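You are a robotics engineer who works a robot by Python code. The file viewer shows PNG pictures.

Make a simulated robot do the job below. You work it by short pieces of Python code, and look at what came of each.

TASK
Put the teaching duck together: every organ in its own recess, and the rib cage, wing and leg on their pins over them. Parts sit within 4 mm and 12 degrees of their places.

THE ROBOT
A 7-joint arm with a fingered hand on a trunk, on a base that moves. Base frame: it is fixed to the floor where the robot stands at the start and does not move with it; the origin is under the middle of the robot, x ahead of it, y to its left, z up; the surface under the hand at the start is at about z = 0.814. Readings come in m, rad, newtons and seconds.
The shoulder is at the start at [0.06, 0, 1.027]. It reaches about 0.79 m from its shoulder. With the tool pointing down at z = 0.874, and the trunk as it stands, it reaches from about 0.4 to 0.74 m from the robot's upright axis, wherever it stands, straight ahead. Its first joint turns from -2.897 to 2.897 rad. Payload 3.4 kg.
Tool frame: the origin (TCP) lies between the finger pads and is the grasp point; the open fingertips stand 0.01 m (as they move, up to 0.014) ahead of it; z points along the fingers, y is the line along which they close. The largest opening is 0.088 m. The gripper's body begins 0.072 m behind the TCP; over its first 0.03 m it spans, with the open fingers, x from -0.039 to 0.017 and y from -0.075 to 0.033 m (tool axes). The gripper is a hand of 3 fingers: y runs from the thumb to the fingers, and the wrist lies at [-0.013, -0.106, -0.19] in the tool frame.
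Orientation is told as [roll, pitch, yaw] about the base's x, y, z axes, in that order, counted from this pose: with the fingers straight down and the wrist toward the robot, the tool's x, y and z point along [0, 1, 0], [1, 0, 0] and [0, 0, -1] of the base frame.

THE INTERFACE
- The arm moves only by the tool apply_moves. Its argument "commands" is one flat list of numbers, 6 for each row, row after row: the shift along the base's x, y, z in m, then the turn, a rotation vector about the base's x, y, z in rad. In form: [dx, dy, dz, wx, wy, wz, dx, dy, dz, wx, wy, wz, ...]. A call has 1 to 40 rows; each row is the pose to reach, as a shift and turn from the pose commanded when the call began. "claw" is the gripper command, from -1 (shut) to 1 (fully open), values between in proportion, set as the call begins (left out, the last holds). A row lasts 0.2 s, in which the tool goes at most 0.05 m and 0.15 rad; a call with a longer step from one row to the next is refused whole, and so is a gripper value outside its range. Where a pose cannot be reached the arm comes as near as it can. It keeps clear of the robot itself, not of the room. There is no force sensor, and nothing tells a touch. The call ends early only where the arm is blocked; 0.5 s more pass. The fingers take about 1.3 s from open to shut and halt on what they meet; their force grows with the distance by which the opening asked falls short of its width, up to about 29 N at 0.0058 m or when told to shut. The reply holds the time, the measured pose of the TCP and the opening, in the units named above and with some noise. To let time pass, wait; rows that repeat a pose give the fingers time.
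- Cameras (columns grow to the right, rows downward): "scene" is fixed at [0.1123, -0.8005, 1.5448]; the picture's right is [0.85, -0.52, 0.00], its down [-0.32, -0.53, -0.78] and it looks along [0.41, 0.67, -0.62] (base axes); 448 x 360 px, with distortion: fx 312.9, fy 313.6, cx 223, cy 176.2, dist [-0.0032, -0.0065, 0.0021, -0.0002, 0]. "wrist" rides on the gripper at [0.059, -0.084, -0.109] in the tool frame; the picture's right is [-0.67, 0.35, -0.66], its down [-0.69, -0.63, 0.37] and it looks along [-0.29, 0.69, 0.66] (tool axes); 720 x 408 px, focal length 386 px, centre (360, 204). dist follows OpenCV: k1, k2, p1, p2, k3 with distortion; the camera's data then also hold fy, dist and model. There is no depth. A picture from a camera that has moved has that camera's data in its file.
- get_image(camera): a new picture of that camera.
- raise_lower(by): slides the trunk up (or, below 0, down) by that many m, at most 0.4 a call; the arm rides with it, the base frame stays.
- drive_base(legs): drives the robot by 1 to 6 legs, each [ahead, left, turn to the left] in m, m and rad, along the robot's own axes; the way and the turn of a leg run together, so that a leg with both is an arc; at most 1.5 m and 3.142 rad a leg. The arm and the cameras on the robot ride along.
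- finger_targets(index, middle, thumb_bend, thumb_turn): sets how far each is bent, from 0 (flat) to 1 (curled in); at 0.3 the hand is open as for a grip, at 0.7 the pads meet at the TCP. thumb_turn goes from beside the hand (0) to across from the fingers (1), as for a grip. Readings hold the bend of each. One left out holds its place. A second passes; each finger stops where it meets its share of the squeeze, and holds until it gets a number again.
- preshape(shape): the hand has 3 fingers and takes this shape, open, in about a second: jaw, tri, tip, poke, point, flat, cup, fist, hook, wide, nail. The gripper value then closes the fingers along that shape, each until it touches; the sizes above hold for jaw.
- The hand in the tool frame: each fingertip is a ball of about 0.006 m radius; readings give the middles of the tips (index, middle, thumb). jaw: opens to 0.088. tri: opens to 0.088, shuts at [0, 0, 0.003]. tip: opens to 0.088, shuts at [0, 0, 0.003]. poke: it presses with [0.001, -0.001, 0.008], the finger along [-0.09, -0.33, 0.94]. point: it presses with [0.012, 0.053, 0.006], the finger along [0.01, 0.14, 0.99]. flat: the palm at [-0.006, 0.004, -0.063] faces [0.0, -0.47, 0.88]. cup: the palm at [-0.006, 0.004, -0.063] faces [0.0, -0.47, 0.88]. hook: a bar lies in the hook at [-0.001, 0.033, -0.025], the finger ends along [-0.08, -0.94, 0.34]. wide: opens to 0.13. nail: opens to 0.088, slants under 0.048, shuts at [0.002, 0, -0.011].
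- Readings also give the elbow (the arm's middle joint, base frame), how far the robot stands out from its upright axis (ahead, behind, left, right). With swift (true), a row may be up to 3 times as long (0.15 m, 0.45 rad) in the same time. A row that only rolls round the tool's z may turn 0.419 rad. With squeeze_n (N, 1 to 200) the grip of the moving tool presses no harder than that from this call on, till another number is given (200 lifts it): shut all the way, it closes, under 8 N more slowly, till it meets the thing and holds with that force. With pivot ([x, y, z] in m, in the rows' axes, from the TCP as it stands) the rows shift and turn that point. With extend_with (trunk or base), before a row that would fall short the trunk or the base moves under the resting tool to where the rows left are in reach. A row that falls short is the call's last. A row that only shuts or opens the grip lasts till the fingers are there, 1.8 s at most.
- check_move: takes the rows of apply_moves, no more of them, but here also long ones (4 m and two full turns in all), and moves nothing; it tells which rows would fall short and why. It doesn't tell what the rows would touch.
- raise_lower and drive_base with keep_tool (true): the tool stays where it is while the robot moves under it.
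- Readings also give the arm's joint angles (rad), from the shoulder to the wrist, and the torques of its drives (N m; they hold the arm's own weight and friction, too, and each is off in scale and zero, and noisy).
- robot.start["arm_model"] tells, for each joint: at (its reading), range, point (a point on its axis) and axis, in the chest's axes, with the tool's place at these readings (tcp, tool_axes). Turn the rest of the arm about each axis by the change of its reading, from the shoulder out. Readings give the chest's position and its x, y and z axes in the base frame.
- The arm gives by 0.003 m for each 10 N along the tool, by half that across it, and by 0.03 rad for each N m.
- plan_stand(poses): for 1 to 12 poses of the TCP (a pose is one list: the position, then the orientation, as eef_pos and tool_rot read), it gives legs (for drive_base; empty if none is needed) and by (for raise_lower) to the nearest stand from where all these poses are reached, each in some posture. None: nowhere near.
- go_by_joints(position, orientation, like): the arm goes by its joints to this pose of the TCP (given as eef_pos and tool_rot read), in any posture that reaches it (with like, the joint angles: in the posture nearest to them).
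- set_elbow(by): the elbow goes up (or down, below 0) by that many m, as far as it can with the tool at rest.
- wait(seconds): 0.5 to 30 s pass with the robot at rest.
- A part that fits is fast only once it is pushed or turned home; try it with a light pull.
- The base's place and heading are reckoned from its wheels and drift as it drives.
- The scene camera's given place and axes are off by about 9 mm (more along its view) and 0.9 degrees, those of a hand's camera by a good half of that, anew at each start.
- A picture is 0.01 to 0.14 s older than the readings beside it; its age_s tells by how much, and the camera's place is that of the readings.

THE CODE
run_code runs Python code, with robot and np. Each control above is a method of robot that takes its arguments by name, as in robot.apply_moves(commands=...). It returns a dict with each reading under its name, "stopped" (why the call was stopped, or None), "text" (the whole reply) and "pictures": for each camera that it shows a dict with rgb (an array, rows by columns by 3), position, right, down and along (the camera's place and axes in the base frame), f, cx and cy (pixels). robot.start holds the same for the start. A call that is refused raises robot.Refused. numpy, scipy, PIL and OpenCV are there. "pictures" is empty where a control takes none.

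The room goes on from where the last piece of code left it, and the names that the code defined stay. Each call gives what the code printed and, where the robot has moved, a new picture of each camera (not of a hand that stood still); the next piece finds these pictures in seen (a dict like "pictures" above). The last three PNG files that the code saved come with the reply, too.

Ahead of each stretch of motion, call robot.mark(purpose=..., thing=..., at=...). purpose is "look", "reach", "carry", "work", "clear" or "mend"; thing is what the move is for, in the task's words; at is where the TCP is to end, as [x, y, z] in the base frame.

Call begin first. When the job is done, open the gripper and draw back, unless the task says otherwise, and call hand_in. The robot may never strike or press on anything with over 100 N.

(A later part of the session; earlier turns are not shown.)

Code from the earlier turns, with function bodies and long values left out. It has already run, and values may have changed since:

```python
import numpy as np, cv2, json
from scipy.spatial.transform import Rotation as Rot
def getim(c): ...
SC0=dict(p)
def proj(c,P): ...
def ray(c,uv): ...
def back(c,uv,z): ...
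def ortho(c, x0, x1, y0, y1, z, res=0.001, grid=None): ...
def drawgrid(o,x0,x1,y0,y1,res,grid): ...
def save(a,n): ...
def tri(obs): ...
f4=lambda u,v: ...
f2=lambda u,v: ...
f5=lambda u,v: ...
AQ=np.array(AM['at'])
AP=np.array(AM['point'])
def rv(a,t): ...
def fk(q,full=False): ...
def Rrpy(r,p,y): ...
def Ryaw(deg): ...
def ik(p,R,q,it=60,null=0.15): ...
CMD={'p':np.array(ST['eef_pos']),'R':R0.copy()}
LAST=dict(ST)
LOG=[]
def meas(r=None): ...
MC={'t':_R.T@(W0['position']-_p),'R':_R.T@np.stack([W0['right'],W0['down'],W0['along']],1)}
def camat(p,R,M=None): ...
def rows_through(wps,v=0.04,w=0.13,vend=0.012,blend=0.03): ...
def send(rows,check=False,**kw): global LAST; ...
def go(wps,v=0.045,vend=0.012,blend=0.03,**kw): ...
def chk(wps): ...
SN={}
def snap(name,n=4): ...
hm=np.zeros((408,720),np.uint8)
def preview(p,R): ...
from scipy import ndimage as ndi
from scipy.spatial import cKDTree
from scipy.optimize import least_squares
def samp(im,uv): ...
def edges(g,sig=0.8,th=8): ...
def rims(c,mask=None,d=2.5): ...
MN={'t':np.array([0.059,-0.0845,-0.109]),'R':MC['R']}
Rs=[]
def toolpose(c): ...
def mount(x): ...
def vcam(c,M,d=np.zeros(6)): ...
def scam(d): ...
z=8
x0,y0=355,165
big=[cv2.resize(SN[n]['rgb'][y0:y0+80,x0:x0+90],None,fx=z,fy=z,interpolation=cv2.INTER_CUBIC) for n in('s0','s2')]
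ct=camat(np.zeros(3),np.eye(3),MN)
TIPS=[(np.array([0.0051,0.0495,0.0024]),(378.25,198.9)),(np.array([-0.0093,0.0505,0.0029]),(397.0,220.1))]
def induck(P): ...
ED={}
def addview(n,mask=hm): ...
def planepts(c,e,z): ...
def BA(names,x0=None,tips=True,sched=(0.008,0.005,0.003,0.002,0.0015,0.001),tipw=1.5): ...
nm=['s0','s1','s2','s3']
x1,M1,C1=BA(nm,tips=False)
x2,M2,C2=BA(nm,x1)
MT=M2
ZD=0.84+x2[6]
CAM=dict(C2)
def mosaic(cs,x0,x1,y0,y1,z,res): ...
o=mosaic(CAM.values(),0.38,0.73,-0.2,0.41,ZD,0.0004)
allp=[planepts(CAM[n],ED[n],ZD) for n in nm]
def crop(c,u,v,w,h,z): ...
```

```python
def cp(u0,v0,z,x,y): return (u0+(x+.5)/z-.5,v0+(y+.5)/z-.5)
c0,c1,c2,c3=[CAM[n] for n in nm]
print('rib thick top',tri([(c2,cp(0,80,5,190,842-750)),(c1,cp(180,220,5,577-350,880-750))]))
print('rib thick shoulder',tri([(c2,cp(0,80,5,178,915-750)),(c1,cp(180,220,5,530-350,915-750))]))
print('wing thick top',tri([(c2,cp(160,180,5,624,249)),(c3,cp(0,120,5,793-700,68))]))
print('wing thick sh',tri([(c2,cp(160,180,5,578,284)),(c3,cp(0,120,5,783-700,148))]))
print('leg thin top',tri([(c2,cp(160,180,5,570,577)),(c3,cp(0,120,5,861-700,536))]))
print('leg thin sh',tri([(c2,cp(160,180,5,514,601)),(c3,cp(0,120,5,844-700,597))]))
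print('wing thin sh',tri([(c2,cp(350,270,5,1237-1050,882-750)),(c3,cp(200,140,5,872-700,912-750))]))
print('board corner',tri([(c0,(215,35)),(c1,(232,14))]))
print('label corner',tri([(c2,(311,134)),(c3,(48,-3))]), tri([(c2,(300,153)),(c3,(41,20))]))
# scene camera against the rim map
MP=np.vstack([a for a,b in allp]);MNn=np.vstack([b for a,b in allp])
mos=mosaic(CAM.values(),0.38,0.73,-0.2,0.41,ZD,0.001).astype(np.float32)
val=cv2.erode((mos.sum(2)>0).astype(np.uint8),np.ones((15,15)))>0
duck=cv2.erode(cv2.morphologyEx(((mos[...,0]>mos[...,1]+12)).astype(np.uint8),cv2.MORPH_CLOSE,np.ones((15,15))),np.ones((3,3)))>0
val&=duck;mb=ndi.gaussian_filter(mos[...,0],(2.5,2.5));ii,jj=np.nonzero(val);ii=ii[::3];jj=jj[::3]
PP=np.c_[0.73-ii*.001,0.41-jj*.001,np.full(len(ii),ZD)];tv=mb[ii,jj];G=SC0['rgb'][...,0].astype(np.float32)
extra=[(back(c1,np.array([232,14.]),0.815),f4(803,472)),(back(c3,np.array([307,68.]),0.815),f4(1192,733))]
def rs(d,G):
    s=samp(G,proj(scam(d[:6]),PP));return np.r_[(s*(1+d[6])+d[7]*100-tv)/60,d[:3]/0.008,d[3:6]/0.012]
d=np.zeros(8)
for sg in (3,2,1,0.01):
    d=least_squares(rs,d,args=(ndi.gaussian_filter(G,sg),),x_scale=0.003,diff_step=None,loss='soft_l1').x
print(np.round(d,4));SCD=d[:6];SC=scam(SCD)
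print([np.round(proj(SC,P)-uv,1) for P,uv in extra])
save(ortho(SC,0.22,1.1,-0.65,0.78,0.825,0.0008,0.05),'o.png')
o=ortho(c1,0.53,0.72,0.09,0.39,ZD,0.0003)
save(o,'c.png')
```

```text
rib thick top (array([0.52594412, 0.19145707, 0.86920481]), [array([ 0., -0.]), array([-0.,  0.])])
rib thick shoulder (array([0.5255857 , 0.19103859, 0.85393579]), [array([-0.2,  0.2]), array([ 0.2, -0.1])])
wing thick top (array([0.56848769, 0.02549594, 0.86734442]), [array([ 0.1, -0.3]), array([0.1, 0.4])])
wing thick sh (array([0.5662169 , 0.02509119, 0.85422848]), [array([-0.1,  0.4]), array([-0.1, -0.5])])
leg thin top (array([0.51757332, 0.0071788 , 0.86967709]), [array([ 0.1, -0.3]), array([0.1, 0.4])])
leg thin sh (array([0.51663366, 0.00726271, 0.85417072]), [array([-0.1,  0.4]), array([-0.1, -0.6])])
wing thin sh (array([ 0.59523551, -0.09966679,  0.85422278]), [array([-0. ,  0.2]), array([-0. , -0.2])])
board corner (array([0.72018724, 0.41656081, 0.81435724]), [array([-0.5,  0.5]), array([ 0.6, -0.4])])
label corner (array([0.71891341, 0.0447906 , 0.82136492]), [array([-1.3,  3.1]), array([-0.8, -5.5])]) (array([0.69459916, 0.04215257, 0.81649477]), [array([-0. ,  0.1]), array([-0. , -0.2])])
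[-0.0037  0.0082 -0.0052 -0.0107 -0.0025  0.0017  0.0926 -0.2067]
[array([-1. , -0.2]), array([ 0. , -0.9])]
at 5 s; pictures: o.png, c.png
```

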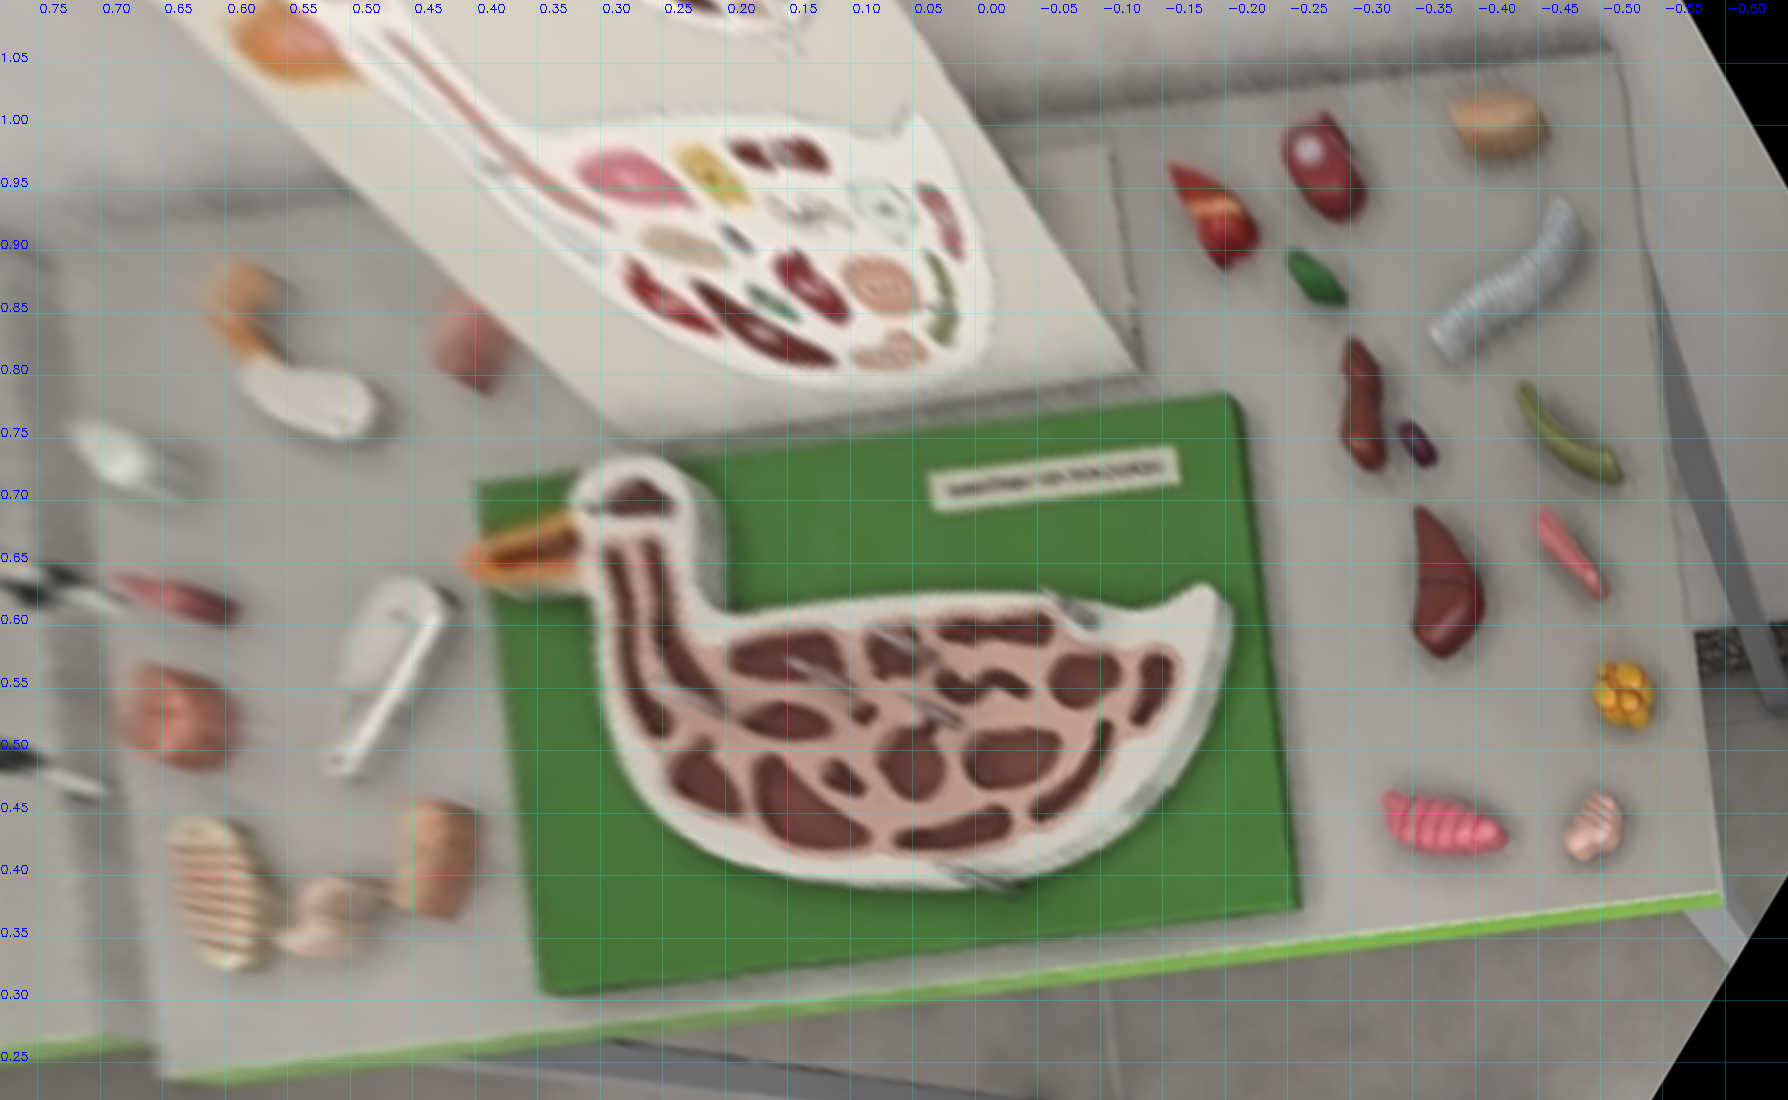

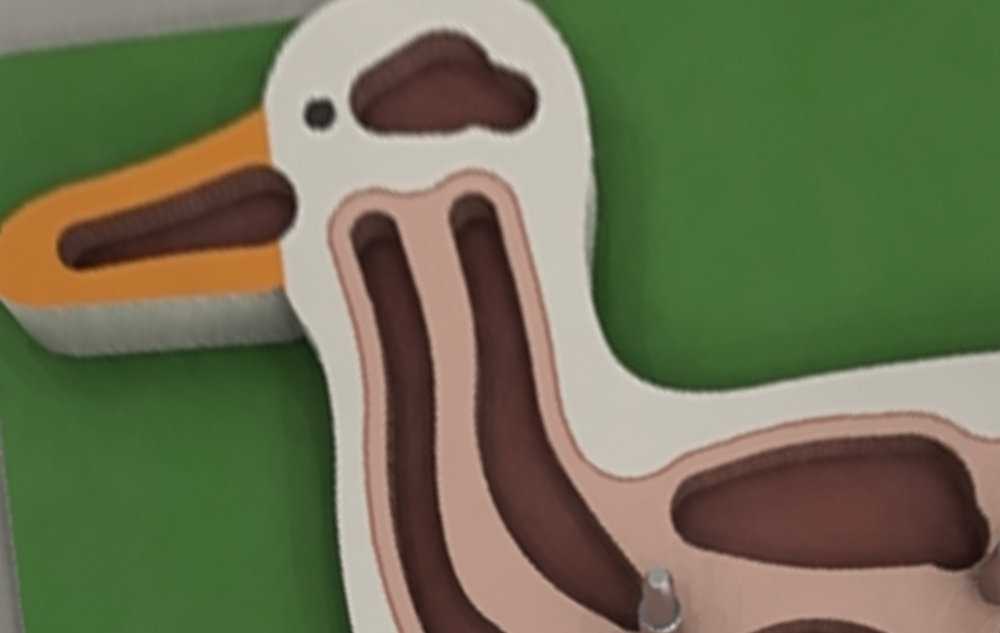

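```python
from scipy.interpolate import splprep,splev
SEED=dict(tongue=(.655,.325),brain=(.692,.258),windpipe=(.58,.267),gullet=(.59,.237),heart=(.472,.21),liver=(.45,.145),lung=(.568,.135),stomach=(.518,.14),spleen=(.526,.08),gall=(.475,.099),gizzard=(.485,.042),ovary=(.572,.055),kidney=(.59,-.05),oviduct=(.545,.008),intestine=(.49,-.035),caeca=(.46,-.08),egg=(.552,-.093),cloaca=(.55,-.15),pancreas=(.435,-.02))
def resamp(P,ds=0.001):
    Q=np.vstack([P,P[:1]]);s=np.r_[0,np.cumsum(np.linalg.norm(np.diff(Q,axis=0),axis=1))];n=int(s[-1]/ds);t=np.arange(n)*s[-1]/n
    return np.c_[np.interp(t,s,Q[:,0]),np.interp(t,s,Q[:,1])]
def area(P): return 0.5*np.sum(P[:,0]*np.roll(P[:,1],-1)-P[:,1]*np.roll(P[:,0],-1))
def centroid(P):
    Q=np.roll(P,-1,0);c=P[:,0]*Q[:,1]-Q[:,0]*P[:,1];return ((P+Q)*c[:,None]).sum(0)/(3*c.sum())
def normals(P):
    T=np.roll(P,-1,0)-np.roll(P,1,0);T/=np.linalg.norm(T,axis=1)[:,None];return np.c_[T[:,1],-T[:,0]]
def smooth(P,s): return ndi.gaussian_filter1d(P,s,axis=0,mode='wrap')
res=0.0004
ms=mosaic([CAM['s1'],CAM['s2'],CAM['s3'],CAM['s0']],0.38,0.73,-0.2,0.41,ZD,res).astype(np.float32)
sc=ortho(SC,0.38,0.73,-0.2,0.41,ZD,res).astype(np.float32)
bad=cv2.dilate((ms.sum(2)==0).astype(np.uint8),np.ones((5,5)))>0;ms[bad]=sc[bad]
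mk=((ms[...,0]<135)&(ms[...,0]>1.22*ms[...,1])).astype(np.uint8)
PINS=dict(rib_k=(.5257,.1912),rib_n=tuple(back(c2,np.array(cp(160,180,5,156,113)),0.8542)[:2]),wing_k=(.5665,.0252),wing_n=(.5952,-.0997),leg_n=(.5167,.0073),leg_k=tuple(back(SC,np.array(f4(697,737)),0.868)[:2]))
print(PINS)
for k,(x,y) in PINS.items(): cv2.circle(mk,(int((0.41-y)/res),int((0.73-x)/res)),19,0,-1)
mk=cv2.morphologyEx(mk,cv2.MORPH_OPEN,cv2.getStructuringElement(cv2.MORPH_ELLIPSE,(15,15)))
nl,lab=cv2.connectedComponents(mk)
def refine(P,MP,MNn,it=(0.003,0.002,0.001,0.0008)):
    tr=cKDTree(MP)
    for th in it:
        N=normals(P);t2=cKDTree(P);d,k=t2.query(MP);ok=(d<th+0.0005)&(np.abs((N[k]*MNn).sum(1))>0.85)
        off=((MP[ok]-P[k[ok]])*N[k[ok]]).sum(1);w=np.bincount(k[ok],minlength=len(P)).astype(float);s=np.bincount(k[ok],off,minlength=len(P))
        P=P+N*(smooth(s,1.2)/(smooth(w,1.2)+0.05))[:,None];P=resamp(P);P=2*smooth(P,1)-smooth(smooth(P,1),1)
    return P
REC={}
for n,(x,y) in SEED.items():
    m=(lab==lab[int((0.73-x)/res),int((0.41-y)/res)]).astype(np.uint8)
    c=max(cv2.findContours(m,cv2.RETR_EXTERNAL,cv2.CHAIN_APPROX_NONE)[0],key=len)[:,0].astype(float)
    P=smooth(resamp(np.c_[0.73-c[:,1]*res,0.41-c[:,0]*res]),1.5)
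    if area(P)<0:P=P[::-1]
    REC[n]=refine(P,MP,MNn);r=cv2.minAreaRect((REC[n]*1e3).astype(np.float32))
    print(n,np.round(centroid(REC[n]),4),np.round(sorted(r[1]),1))
o=ms.astype(np.uint8).copy()
for n,P in REC.items(): cv2.polylines(o,[np.round(np.c_[(0.41-P[:,1])/res,(0.73-P[:,0])/res]*16).astype(np.int32)],True,(0,255,0),1,cv2.LINE_AA,4)
save(o,'o.png')
```

```text
{'rib_k': (0.5257, 0.1912), 'rib_n': (np.float64(0.5433650184710366), np.float64(0.09079164587249762)), 'wing_k': (0.5665, 0.0252), 'wing_n': (0.5952, -0.0997), 'leg_n': (0.5167, 0.0073), 'leg_k': (np.float64(0.38609087478649534), np.float64(-0.03416431472026016))}
tongue [0.6536 0.3337] [24.3 73.3]
brain [0.6931 0.2576] [31.2 56.5]
windpipe [0.5735 0.2612] [ 29.4 156.8]
gullet [0.5893 0.231 ] [ 33.7 139.8]
heart [0.4726 0.2053] [45.8 71.4]
liver [0.4487 0.1296] [ 51.5 112.6]
lung [0.5684 0.1389] [41.  95.5]
stomach [0.518 0.141] [31.4 74.3]
spleen [0.5263 0.0798] [21.5 21.5]
gall [0.4736 0.0966] [23.9 39.2]
gizzard [0.4871 0.041 ] [54.  64.6]
ovary [0.5729 0.0556] [42.5 45.1]
kidney [ 0.5906 -0.0271] [27.6 92.8]
oviduct [ 0.5471 -0.0116] [30.1 77.9]
intestine [ 0.4904 -0.0361] [49.1 80. ]
caeca [ 0.4739 -0.087 ] [27.  99.4]
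egg [ 0.5523 -0.0938] [45.7 59. ]
cloaca [ 0.5459 -0.1477] [27.7 61.2]
pancreas [0.4317 0.0047] [29.6 96.6]
at 5 s; pictures: o.png
```

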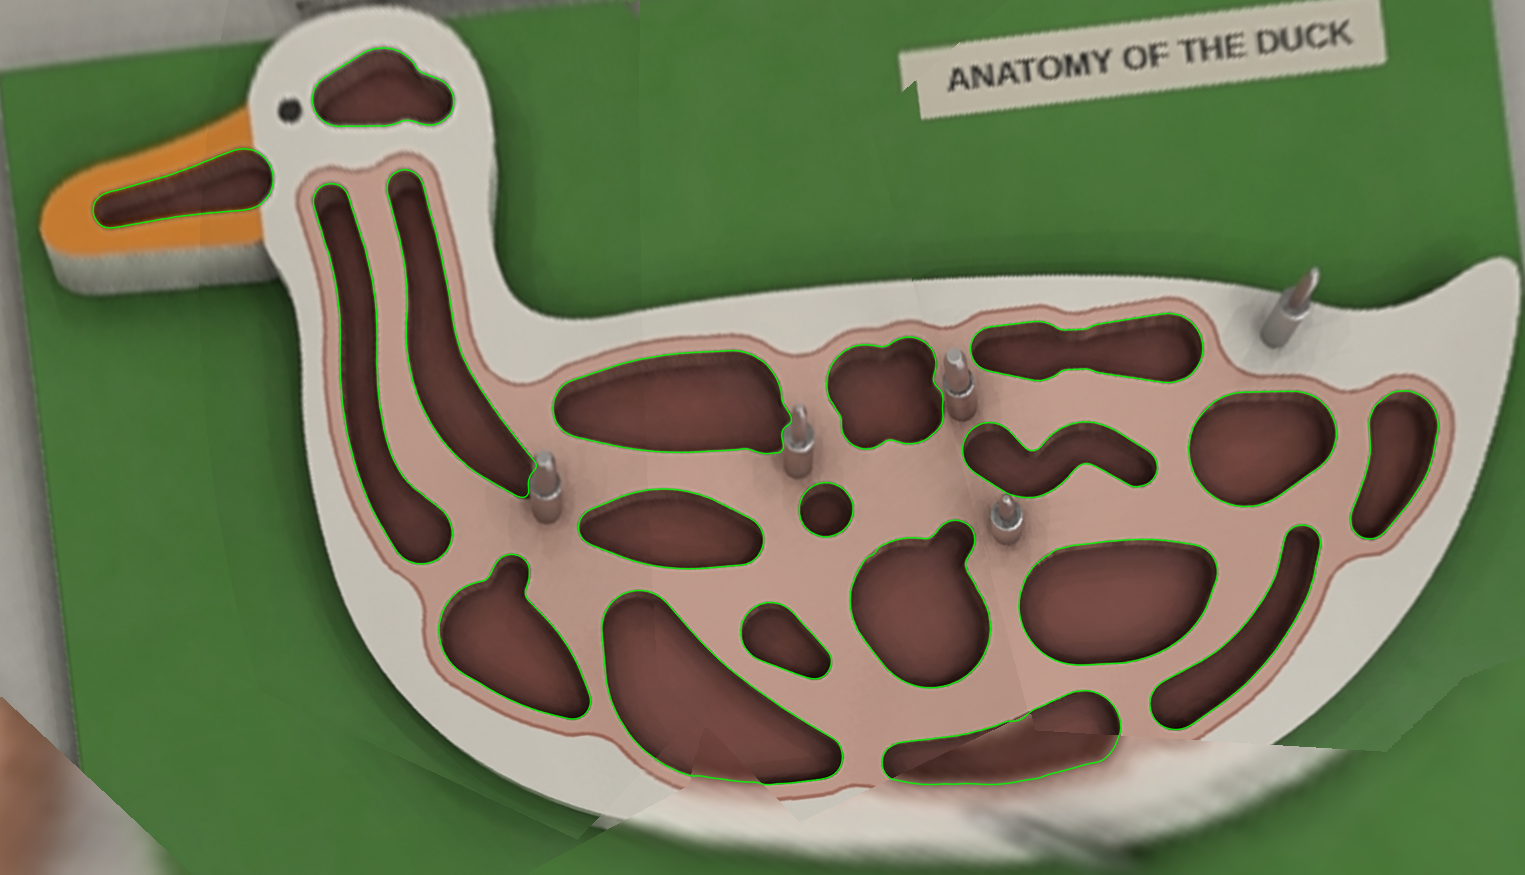

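```python
ZT=0.806
CEN={n:centroid(P) for n,P in REC.items()}
def R2(a): return np.array([[np.cos(a),-np.sin(a)],[np.sin(a),np.cos(a)]])
_sl={}
def slices(n,H,c,rho,rz=None):
    """list of (polygon in organ frame (origin=recess centroid), height)"""
    key=(n,round(H,4),round(c,4),round(rho,4),rz,id(REC[n]))
    if key in _sl:return _sl[key]
    P=REC[n]-CEN[n];s=0.0002;lo=P.min(0)-0.003;sz=((P.max(0)+0.003-lo)/s).astype(int)
    m=np.zeros((sz[1],sz[0]),np.uint8);cv2.fillPoly(m,[np.round((P-lo)/s*16).astype(np.int32)],1,cv2.LINE_8,4)
    D=ndi.distance_transform_edt(m)*s-s;rz=rz or rho
    prof=[(0,0),(0,(H-rz)/2)]+[(rho*(1-np.cos(a)),H-rz+rz*np.sin(a)) for a in np.radians([0,15,30,45,60,75,90])]
    out=[]
    for ins,h in prof:
        for k in cv2.findContours((D>c+ins-s/2).astype(np.uint8),cv2.RETR_EXTERNAL,cv2.CHAIN_APPROX_NONE)[0]:
            if len(k)<30:continue
            Q=smooth(resamp(k[:,0]*s+lo,0.0005),1.0)
            if area(Q)<0:Q=Q[::-1]
            out.append((Q,h))
    _sl[key]=out;return out
def pts3(sl):
    X=[np.c_[Q,np.full(len(Q),h)] for Q,h in sl]
    return X
def sil(cam,X,Rw,tw,ss=4):
    """silhouette: image points, outward normals, model points"""
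    U=[proj(cam,x@Rw.T+tw) for x in X];
    dense=[X[0]+np.array([0,0,h]) for h in np.arange(0.0007,X[2][0,2],0.0007)];Ud=[proj(cam,x@Rw.T+tw) for x in dense]
    A=np.vstack(U+Ud);XA=np.vstack(X+dense);lo=A.min(0)-3;sz=((A.max(0)+3-lo)*ss).astype(int)
    m=np.zeros((sz[1],sz[0]),np.uint8)
    for u in U+Ud: cv2.fillPoly(m,[np.round((u-lo)*ss*16).astype(np.int32)],1,cv2.LINE_8,4)
    k=max(cv2.findContours(m,cv2.RETR_EXTERNAL,cv2.CHAIN_APPROX_NONE)[0],key=len)[:,0]/ss+lo
    C=smooth(resamp(k,0.5),2.5)
    if area(C)<0:C=C[::-1]
    N=normals(C);C=C[::2];N=N[::2];_,i=cKDTree(A).query(C)
    return C,N,XA[i]
def Rz(a): return Rot.from_euler('z',a).as_matrix()
# colour-based fit in the scene picture
lab=cv2.cvtColor(SC0['rgb'],cv2.COLOR_RGB2LAB).astype(np.float32)
chroma=np.hypot(lab[...,1]-128.5,lab[...,2]-132)
def cover(cam,X,x,box,ss=3):
    u0,v0,u1,v1=box;m=np.zeros(((v1-v0)*ss,(u1-u0)*ss),np.uint8)
    XX=X+[X[0]+[0,0,h] for h in np.arange(0.002,0.02,0.002)]
    for p in XX:
        u=proj(cam,p@Rz(x[2]).T+[x[0],x[1],ZT]);cv2.fillPoly(m,[np.round(((u-[u0,v0]+.5)*ss-.5)*16).astype(np.int32)],255,cv2.LINE_8,4)
    return cv2.GaussianBlur(cv2.resize(m,(u1-u0,v1-v0),interpolation=cv2.INTER_AREA).astype(np.float32)/255,(0,0),0.7)
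INIT=dict(tongue=(.655,-.475),brain=(.437,-.495),windpipe=(.87,-.435),heart=(.925,-.195),liver=(.625,-.375),lung=(.44,-.372),stomach=(.998,-.42),spleen=(.745,-.353),gall=(.877,-.272),gizzard=(.963,-.28),ovary=(.545,-.518),kidney=(.772,-.31),caeca=(.748,-.475),egg=(.73,.675),cloaca=(.62,.635),intestine=(.525,.635),oviduct=(.365,.51),pancreas=(.41,.43))
from scipy.optimize import minimize
LIE={}
for n,(x,y) in INIT.items():
    X=[p[::4] for p in pts3(slices(n,0.026,0.002,0.006))];uv=proj(SC,np.array([x,y,0.82]));r=int(np.linalg.norm(X[0],axis=1).max()*313/np.linalg.norm(SC['position']-[x,y,.82])+6)
    box=(int(uv[0]-r),int(uv[1]-r),int(uv[0]+r),int(uv[1]+r));L=lab[box[1]:box[3],box[0]:box[2]]
    fgc=samp(lab,uv);bgc=np.array([np.median(L[...,0]),128.5,132]);w=np.array([0.15 if n not in('egg',) else 1,1,1]);d=(fgc-bgc)*w
    F=np.clip(((L-bgc)*w)@d/(d@d)*1.4,0,1)
    def cost(q): 
        m=cover(SC,X,[q[0]*.01,q[1]*.01,q[2]*.3],box);return np.sum(m*(1-2*F))
    out=[]
    for a in range(0,360,30):
        q0=np.array([x*100,y*100,np.radians(a)/.3]);so=minimize(cost,q0,method='Nelder-Mead',options=dict(initial_simplex=q0+np.r_[np.zeros((1,3)),np.eye(3)*.5],xatol=.03,fatol=.05,maxfev=120))
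        out.append((round(so.fun,1),round(so.x[0]/100,4),round(so.x[1]/100,4),round((np.degrees(so.x[2]*.3)+180)%360-180)))
    out.sort();u=[out[0]]
    for o in out[1:]:
        if all(abs((o[3]-k[3]+180)%360-180)>25 for k in u):u.append(o)
    LIE[n]=np.array([u[0][1],u[0][2],np.radians(u[0][3])]);print(n,[tuple(float(a) for a in k) for k in u[:2]])
z=5;o=cv2.resize(SC0['rgb'],None,fx=z,fy=z,interpolation=cv2.INTER_CUBIC)
for n,x in LIE.items():
    C,_,_=sil(SC,pts3(slices(n,0.026,0.002,0.006)),Rz(x[2]),np.r_[x[:2],ZT]);cv2.polylines(o,[np.round(((C+.5)*z-.5)*16).astype(np.int32)],True,(0,255,255),1,cv2.LINE_AA,4)
save(np.vstack([o[85*z:140*z,100*z:290*z],o[155*z:310*z,225*z:415*z]]),'o.png')
```

```text
tongue [(-129.3, 0.6644, -0.4713, 119.0), (-113.2, 0.661, -0.4725, -59.0)]
brain [(-213.0, 0.4414, -0.4927, -126.0), (-186.2, 0.4411, -0.4907, 51.0)]
windpipe [(-361.2, 0.8835, -0.4287, 118.0), (-320.0, 0.8718, -0.418, -63.0)]
heart [(-99.6, 0.938, -0.1849, 178.0), (-84.0, 0.9366, -0.1875, 13.0)]
liver [(-364.8, 0.6367, -0.3711, 128.0), (-256.0, 0.6276, -0.3716, -59.0)]
lung [(-352.3, 0.4431, -0.3684, 171.0), (-324.6, 0.4423, -0.3709, -7.0)]
stomach [(-174.5, 1.0093, -0.4144, -165.0), (-173.2, 1.0096, -0.4159, 14.0)]
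spleen [(-32.5, 0.752, -0.3487, -175.0), (-32.5, 0.752, -0.3486, 37.0)]
gall [(-45.8, 0.8848, -0.2663, 15.0), (-45.0, 0.8849, -0.2663, -165.0)]
gizzard [(-109.7, 0.9726, -0.274, 13.0), (-102.9, 0.9725, -0.2733, -141.0)]
ovary [(-233.8, 0.5491, -0.5163, -109.0), (-231.9, 0.5492, -0.5154, 72.0)]
kidney [(-157.0, 0.7796, -0.3052, -91.0), (-152.7, 0.7826, -0.3054, 89.0)]
caeca [(-165.8, 0.7562, -0.4671, -88.0), (-99.3, 0.7483, -0.4769, 95.0)]
egg [(-5.6, 0.7422, 0.7057, -60.0), (-5.6, 0.7453, 0.7062, 126.0)]
cloaca [(-25.4, 0.6262, 0.6546, -82.0), (-24.4, 0.6254, 0.6485, 93.0)]
intestine [(-86.9, 0.5272, 0.6514, 69.0), (-86.1, 0.529, 0.6511, -105.0)]
oviduct [(-90.2, 0.3689, 0.5269, 57.0), (-89.9, 0.3718, 0.5219, -124.0)]
pancreas [(-114.4, 0.4203, 0.4416, 69.0), (-111.5, 0.4115, 0.4446, -114.0)]
at 5 s; pictures: o.png
```

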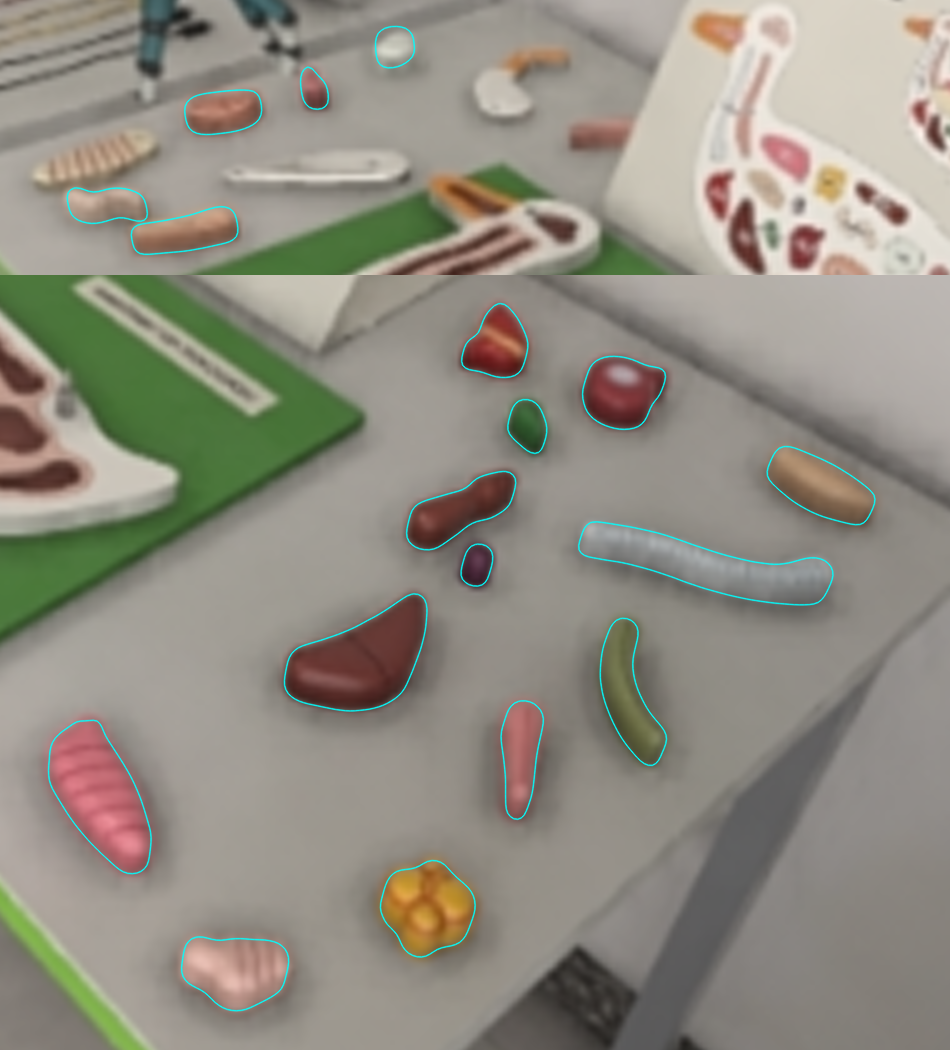

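```python
CL=0.002
ORG={n:resamp(slices(n,0.026,CL,0.006)[0][0],0.0005)+CEN[n] for n in REC}   # organ outline when seated
TREE={n:cKDTree(P) for n,P in ORG.items()}
def grip(n,c,psi):
    """c: point on the closing line, psi: heading thumb->fingers (seated frame). returns centre, width, tips, worst contact angle"""
    u=np.array([np.cos(psi),np.sin(psi)]);v=np.array([-u[1],u[0]]);P=ORG[n]-c;a=P@u;b=P@v;N=normals(ORG[n]);t=[];ang=[]
    for xo,sg in ((0.005,1),(-0.009,1),(0,-1)):
        k=np.abs(b-xo)<0.0059
        if not k.any():return None
        s=sg*a[k]+np.sqrt(0.006**2-(b[k]-xo)**2);i=s.argmax();t.append(sg*s[i]);ang.append(np.degrees(np.arcsin((xo-b[k][i])/0.006)))
    mid=(0.5*(t[0]+t[1])+t[2])/2
    return dict(c=c+mid*u,psi=psi,w=0.5*(t[0]+t[1])-t[2]-0.012,t=np.array(t)-mid,ang=np.array(ang))
def tipsxy(g,extra=0.003):
    u=np.array([np.cos(g['psi']),np.sin(g['psi'])]);v=np.array([-u[1],u[0]]);f=max(g['t'][0],g['t'][1])
    return np.array([g['c']+v*xo+u*s for xo,s in ((0.005,f+extra),(-0.009,f+extra),(0,g['t'][2]-extra))]),u
def clear(n,g,others=None):
    T,u=tipsxy(g);d={m:TREE[m].query(T)[0].min()-0.006 for m in (others if others is not None else ORG) if m!=n}
    T2=np.vstack([T,T+np.array([1,1,-1])[:,None]*u*0.007])
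    dp=min(np.linalg.norm(T2-np.array(p),axis=1).min() for p in PINS.values())-0.006-0.009
    return d,dp
def cands(n,step=6,offs=(-.008,-.004,0,.004,.008),maxang=22):
    out=[];cm=centroid(ORG[n])
    for a in range(0,360,step):
        psi=np.radians(a);v=np.array([-np.sin(psi),np.cos(psi)])
        for o in offs:
            g=grip(n,cm+v*(0.001+o),psi)
            if g is None or g['w']>0.062:continue
            an=g['ang'];q=max(abs(an[2]),abs(an[:2].mean()),np.abs(an[:2]).max()*0.6)
            if q>maxang:continue
            d,dp=clear(n,g);m=min(d,key=d.get);g.update(q=q,off=o,d=d,dp=dp,m=m,dm=d[m],a=a)
            g['score']=q/10+abs(o)/0.006+max(0,0.003-dp)/0.001+max(0,0.003-d[m])/0.003+abs(g['t'][0]-g['t'][1])/0.005+g['w']/0.04
            out.append(g)
    return sorted(out,key=lambda g:g['score'])
GR={}
for n in REC:
    cs=cands(n,maxang=26);u=[]
    for g in cs:
        if all(abs((g['a']-k['a']+180)%360-180)>35 for k in u):u.append(g)
    GR[n]=u[:4];print(n,' | '.join('%d° o%.0f w%.0f q%.0f pin%.0f %s%.0f s%.1f'%(g['a'],g['off']*1e3,g['w']*1e3,g['q'],g['dp']*1e3,g['m'][:4],g['dm']*1e3,g['score']) for g in u[:4]))
```

```text
tongue 18° o0 w15 q6 pin157 wind41 s1.1 | 192° o0 w15 q7 pin153 wind36 s1.3
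brain 24° o0 w26 q9 pin138 gull8 s1.6 | 180° o0 w27 q8 pin138 gull7 s1.6 | 348° o0 w26 q14 pin143 gull12 s2.2 | 90° o4 w50 q18 pin149 tong17 s3.7
windpipe 276° o0 w11 q3 pin51 gull3 s0.7 | 96° o0 w10 q4 pin56 gull4 s0.7
gullet 288° o0 w18 q8 pin48 wind2 s1.7 | 102° o0 w17 q11 pin53 wind0 s2.5 | 138° o8 w21 q24 pin43 wind1 s5.9
heart 144° o0 w33 q8 pin14 live19 s1.9 | 318° o0 w33 q11 pin11 live11 s2.2 | 102° o0 w42 q20 pin35 live5 s3.8 | 282° o0 w43 q25 pin28 live2 s5.1
liver 150° o0 w42 q6 pin56 gall0 s2.6 | 318° o0 w43 q8 pin55 gall-0 s3.1
lung 6° o0 w35 q4 pin31 stom4 s1.3 | 180° o0 w35 q7 pin27 stom4 s1.6 | 330° o-4 w44 q24 pin24 stom5 s5.6
stomach 354° o0 w27 q5 pin24 live1 s1.9 | 174° o0 w27 q4 pin31 live-0 s2.3 | 318° o0 w33 q22 pin6 live2 s4.3 | 138° o-8 w33 q23 pin12 live0 s6.5
spleen 126° o0 w16 q18 pin6 stom5 s2.4 | 306° o0 w16 q18 pin6 stom6 s2.4 | 270° o0 w15 q19 pin2 gizz5 s3.1 | 162° o0 w16 q21 pin2 ovar7 s3.3
gall 60° o0 w34 q15 pin40 stom8 s2.5 | 324° o0 w18 q8 pin31 live-0 s2.9 | 240° o0 w33 q25 pin47 gizz6 s3.4 | 144° o-4 w18 q11 pin33 live-0 s3.4
gizzard 210° o0 w57 q8 pin19 sple8 s2.2 | 54° o0 w56 q7 pin16 sple4 s2.2 | 108° o0 w46 q8 pin4 gall3 s2.4 | 246° o-4 w54 q10 pin28 inte4 s3.1
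ovary 186° o0 w36 q7 pin15 sple11 s1.7 | 12° o-4 w37 q15 pin15 ovid18 s3.1 | 54° o4 w43 q15 pin3 ovid4 s3.5 | 336° o0 w43 q25 pin4 sple7 s4.2
kidney 6° o4 w13 q5 pin35 ovid10 s1.8 | 180° o0 w15 q11 pin30 ovid8 s1.9
oviduct 216° o0 w13 q11 pin10 inte13 s1.8 | 36° o-4 w12 q11 pin7 kidn9 s2.2 | 180° o8 w18 q17 pin4 inte10 s5.7 | 312° o8 w30 q19 pin4 kidn2 s9.9
intestine 6° o0 w45 q3 pin19 panc5 s1.5 | 186° o0 w44 q6 pin26 panc1 s2.3 | 330° o0 w55 q25 pin43 panc1 s5.8 | 150° o0 w55 q23 pin44 panc-5 s7.4
caeca 228° o0 w12 q5 pin72 inte5 s0.8 | 48° o0 w13 q5 pin69 inte3 s0.9
egg 204° o-4 w41 q6 pin11 caec3 s2.3 | 120° o0 w54 q10 pin22 ovid3 s2.3 | 294° o0 w54 q12 pin19 cloa3 s2.8 | 24° o4 w40 q9 pin4 caec3 s2.9
cloaca 84° o0 w21 q12 pin30 egg2 s1.9 | 258° o0 w20 q14 pin34 egg4 s2.3 | 348° o0 w55 q23 pin36 caec17 s3.8 | 162° o0 w55 q26 pin47 caec6 s4.4
pancreas 186° o0 w20 q3 pin19 gizz17 s1.0 | 18° o0 w20 q13 pin21 gizz12 s1.9
at 5 s; pictures: none, as the robot has not moved
```

```python
WT=np.array([-0.013,-0.106,-0.19])
for q4 in (0.035,0.3,0.5,0.7,2.3,2.4,2.56):
    q=AQ.copy();q[3]=q4;p,R=fk(q);print(q4,round(np.linalg.norm(p+R@WT-AP[1]),3),end='; ')
print()
def wrap(a): return (a+180)%360-180
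def pickpose(n,g,lie=None):
    x=LIE[n] if lie is None else lie
    return x[:2]+R2(x[2])@(g['c']-CEN[n]),np.degrees(g['psi']+x[2])
BX,BY=np.meshgrid(np.arange(0,0.345,0.02),np.arange(-0.28,0.345,0.02),indexing='ij')
def margin(p,yaw,z,bx=BX,by=BY,tr=0.09):
    W=np.r_[p,z]+Ryaw(yaw)@WT;dx=W[0]-bx-0.06;dy=W[1]-by;d=np.sqrt(dx**2+dy**2+(W[2]-1.027-tr)**2);h=np.hypot(dx,dy)
    rel=np.abs(wrap(yaw-np.degrees(np.arctan2(dy,dx))))
    lx=p[0]-bx;ly=p[1]-by;plat=np.hypot(np.maximum(lx-0.18,0),np.maximum(np.abs(ly-0.045)-0.14,0))
    return np.minimum.reduce([0.565-d-np.maximum(rel-120,0)*0.0005,h-0.2,(178-rel)*0.003,plat-0.10])
LIE['gullet']=np.array([0.855,0.37,np.radians(-45)])
FE={}
for n in REC:
    FE[n]=[]
    for g in GR[n]:
        if g['score']>3.3:continue
        p,yw=pickpose(n,g);FE[n].append((g,np.minimum(margin(p,yw,0.826),margin(g['c'],g['a'],0.845))))
ims=[]
for n in REC:
    m=np.max([f for g,f in FE[n]],0);im=np.zeros(m.shape+(3,),np.uint8)+60;im[m>0]=(150,150,0);im[m>0.02]=(0,200,0)
    im=cv2.resize(im[::-1,::-1],None,fx=8,fy=8,interpolation=cv2.INTER_NEAREST);im=drawgrid(im,-0.01,0.35,-0.29,0.35,0.0025,0.1);cv2.putText(im,n,(90,135),0,0.6,(255,255,255),1);im[-1]=255;im[:,-1]=255;ims.append(im)
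ims.append(ims[0]*0)
save(np.vstack([np.hstack(ims[i:i+5]) for i in range(0,20,5)]),'o.png')
```

```text
0.035 0.572; 0.3 0.575; 0.5 0.57; 0.7 0.56; 2.3 0.299; 2.4 0.275; 2.56 0.234;
at 5 s; pictures: o.png
```

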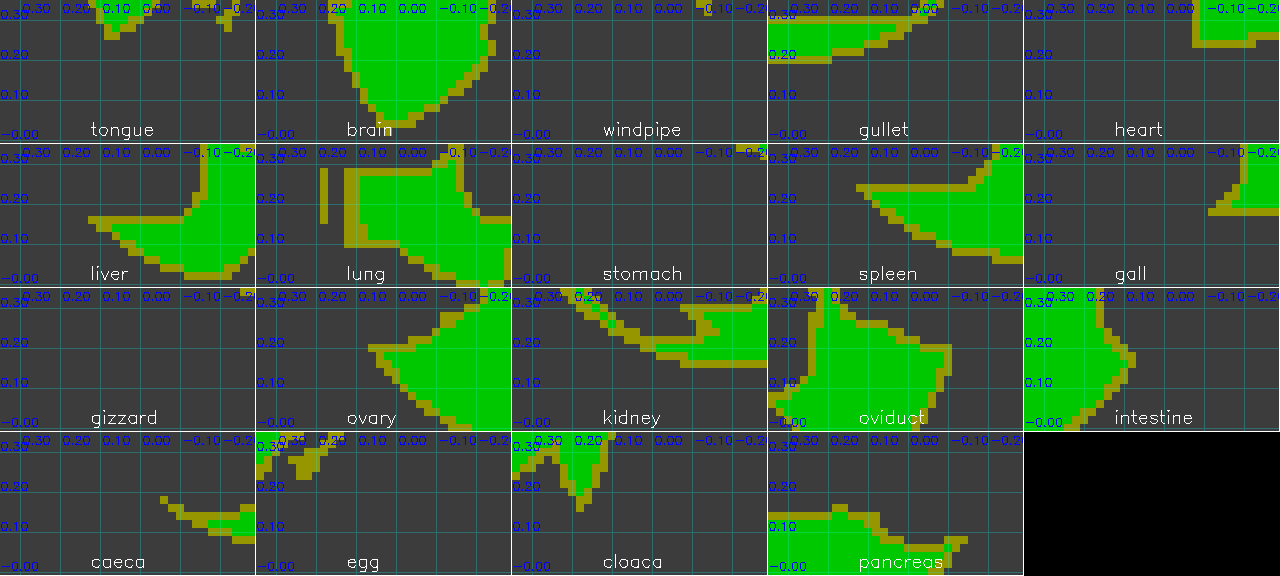

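```python
for q in [(468,158),(582,405),(40,600),(335,465)]: print('top',np.round(back(SC,f5(*q),0.874),3))
for q in [(343,487),(1122,1358),(1700,825),(800,340)]: print('table',back(SC,np.array(f4(*q)),ZT))
for q in [(515,930),(1385,1305)]: print('leg',back(SC,np.array(f4(*q)),0.0))
for z in (0.6,0.65,0.7):print(z,[np.round(back(SC,np.array(f4(*q)),z),3) for q in [(1053,1438),(1090,1438),(1118,1438)]])
for st in [(0.14,-0.22),(0.16,-0.14),(0.14,-0.06),(0.32,-0.24),(0.36,-0.24),(0.39,-0.24),(0.37,-0.2)]:
    s=''
    for n in 'lung ovary spleen caeca kidney gall heart gizzard stomach liver tongue windpipe brain'.split():
        b=[]
        for g,f in FE[n]:
            p,yw=pickpose(n,g);b.append((min(margin(p,yw,0.826,*st),margin(g['c'],g['a'],0.845,*st)),g['a'],round(wrap(yw))))
        b=max(b)
        if b[0]>-0.03:s+='%s %.0f (%d>%d); '%(n,b[0]*1e3,b[2],wrap(b[1]))
    print(st,s)
save(cv2.resize(SC0['rgb'][290:360,230:390],None,fx=6,fy=6,interpolation=cv2.INTER_CUBIC),'c.png')
```

```text
top [0.174 0.164 0.874]
top [ 0.173 -0.105  0.874]
top [-0.101 -0.096  0.874]
top [ 0.044 -0.079  0.874]
table [0.24184989 0.67249757 0.806     ]
table [ 0.39258476 -0.58713828  0.806     ]
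table [ 1.09041063 -0.50166297  0.806     ]
table [0.91488193 0.78328675 0.806     ]
leg [2.97211342e-01 6.58293869e-01 2.22044605e-16]
leg [ 1.02378596 -0.4812638   0.        ]
0.6 [array([ 0.397, -0.547,  0.6  ]), array([ 0.419, -0.56 ,  0.6  ]), array([ 0.435, -0.57 ,  0.6  ])]
0.65 [array([ 0.381, -0.56 ,  0.65 ]), array([ 0.402, -0.572,  0.65 ]), array([ 0.418, -0.582,  0.65 ])]
0.7 [array([ 0.366, -0.573,  0.7  ]), array([ 0.386, -0.585,  0.7  ]), array([ 0.401, -0.594,  0.7  ])]
(0.14, -0.22) lung 34 (177>6); ovary 158 (-97>12); spleen 78 (-49>126); caeca 13 (-40>48); kidney -6 (-85>6); gall -25 (-21>-36); liver 96 (-82>150); brain -25 (-102>24); 
(0.16, -0.14) lung 69 (177>6); ovary 97 (-97>12); spleen 86 (-13>162); caeca -8 (-40>48); kidney 10 (-85>6); gall -14 (-21>-36); liver 35 (-82>150); brain 44 (-102>24); 
(0.14, -0.06) lung 81 (177>6); ovary 63 (-97>12); spleen 35 (-49>126); caeca -22 (-40>48); kidney -23 (-85>6); liver 24 (-82>150); brain 77 (-102>24); 
(0.32, -0.24) ovary 31 (77>-174); spleen 39 (131>-54); kidney -3 (-85>6); gall 53 (-21>-36); heart 73 (-38>144); gizzard -22 (67>54); stomach -7 (9>174); liver 41 (86>-42); tongue 2 (137>18); brain 10 (-138>-12); 
(0.36, -0.24) ovary 14 (77>-174); spleen 36 (131>-54); gall 53 (-21>-36); heart 111 (-38>144); gizzard -6 (-101>-114); stomach 29 (9>174); liver 4 (86>-42); tongue -2 (137>18); windpipe -6 (-146>96); brain -4 (-138>-12); 
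(0.39, -0.24) ovary 9 (77>-174); spleen 36 (131>-54); gall 53 (-21>-36); heart 140 (-38>144); gizzard -3 (-101>-114); stomach 56 (9>174); liver -23 (86>-42); tongue -2 (137>18); windpipe 23 (-146>96); brain -16 (-138>-12); 
(0.37, -0.2) lung -26 (177>6); ovary -27 (77>-174); spleen -4 (131>-54); gall 13 (-21>-36); heart 121 (-38>144); stomach 21 (9>174); liver 18 (86>-42); tongue 4 (137>18); windpipe -5 (-146>96); brain 29 (-138>-12);
at 5 s; pictures: c.png
```

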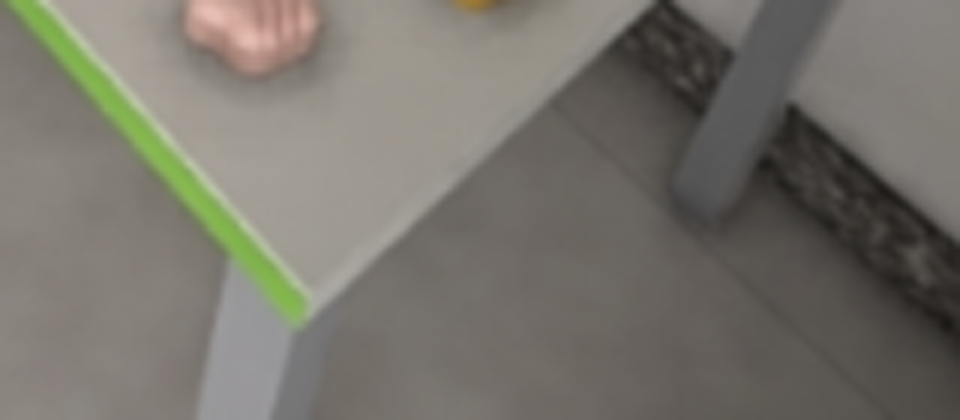

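```python
def chest(r):
    A=np.array(r['chest axes']).T;return np.array(r['chest position']),np.arctan2(A[1,0],A[0,0])
def ride(fn):
    global LAST
    p0,a0=chest(LAST);r=fn();LAST=r;LOG.append({k:v for k,v in r.items() if k!='pictures'});p1,a1=chest(r)
    CMD['p']=p1+Rz(a1-a0)@(CMD['p']-p0);CMD['R']=Rz(a1-a0)@CMD['R']
    pm,Rm=meas(r);print('stopped',r['stopped'],'t',r['time'],'base',r['robot x, y, heading'],'chest',p1,round(a1,4),'tcp',pm,'err',np.round((pm-CMD['p'])*1e3,1),np.round(np.degrees(Rot.from_matrix(Rm@CMD['R'].T).as_rotvec()),2));return r
robot.mark(purpose='reach',thing='spleen',at=[0.752,-0.349,0.83])
r=ride(lambda:robot.drive_base(legs=[[0.11,-0.24,0]]))
c=snap('a0');c['tp']=toolpose(c)
def overlay(cam,items,z=2,box=None,col=(0,255,255)):
    box=box or (0,0,cam['rgb'].shape[1],cam['rgb'].shape[0]);u0,v0,u1,v1=[int(b) for b in box]
    o=crop(cam,u0,v0,u1-u0,v1-v0,z)
    for it in items:
        C,cl=(it if isinstance(it,tuple) else (it,col))
        cv2.polylines(o,[np.round(((C-[u0,v0]+.5)*z-.5)*16).astype(np.int32)],True,cl,1,cv2.LINE_AA,4)
    return o
cam=vcam(c,MT)
save(overlay(cam,[sil(cam,pts3(slices(n,0.026,0.002,0.006)),Rz(LIE[n][2]),np.r_[LIE[n][:2],ZT])[0] for n in 'liver kidney spleen caeca tongue windpipe gall'.split()],3,(0,0,480,408)),'o.png')
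```

```text
stopped None t 7.4 base [0.1058, -0.2398, -0.0] chest [ 0.1069 -0.2363  1.0251] -0.0002 tcp [ 0.5788 -0.3256  0.9999] err [1.6 1.3 1.4] [0.   0.   0.04]
at 7 s; pictures: scene, wrist, o.png
```

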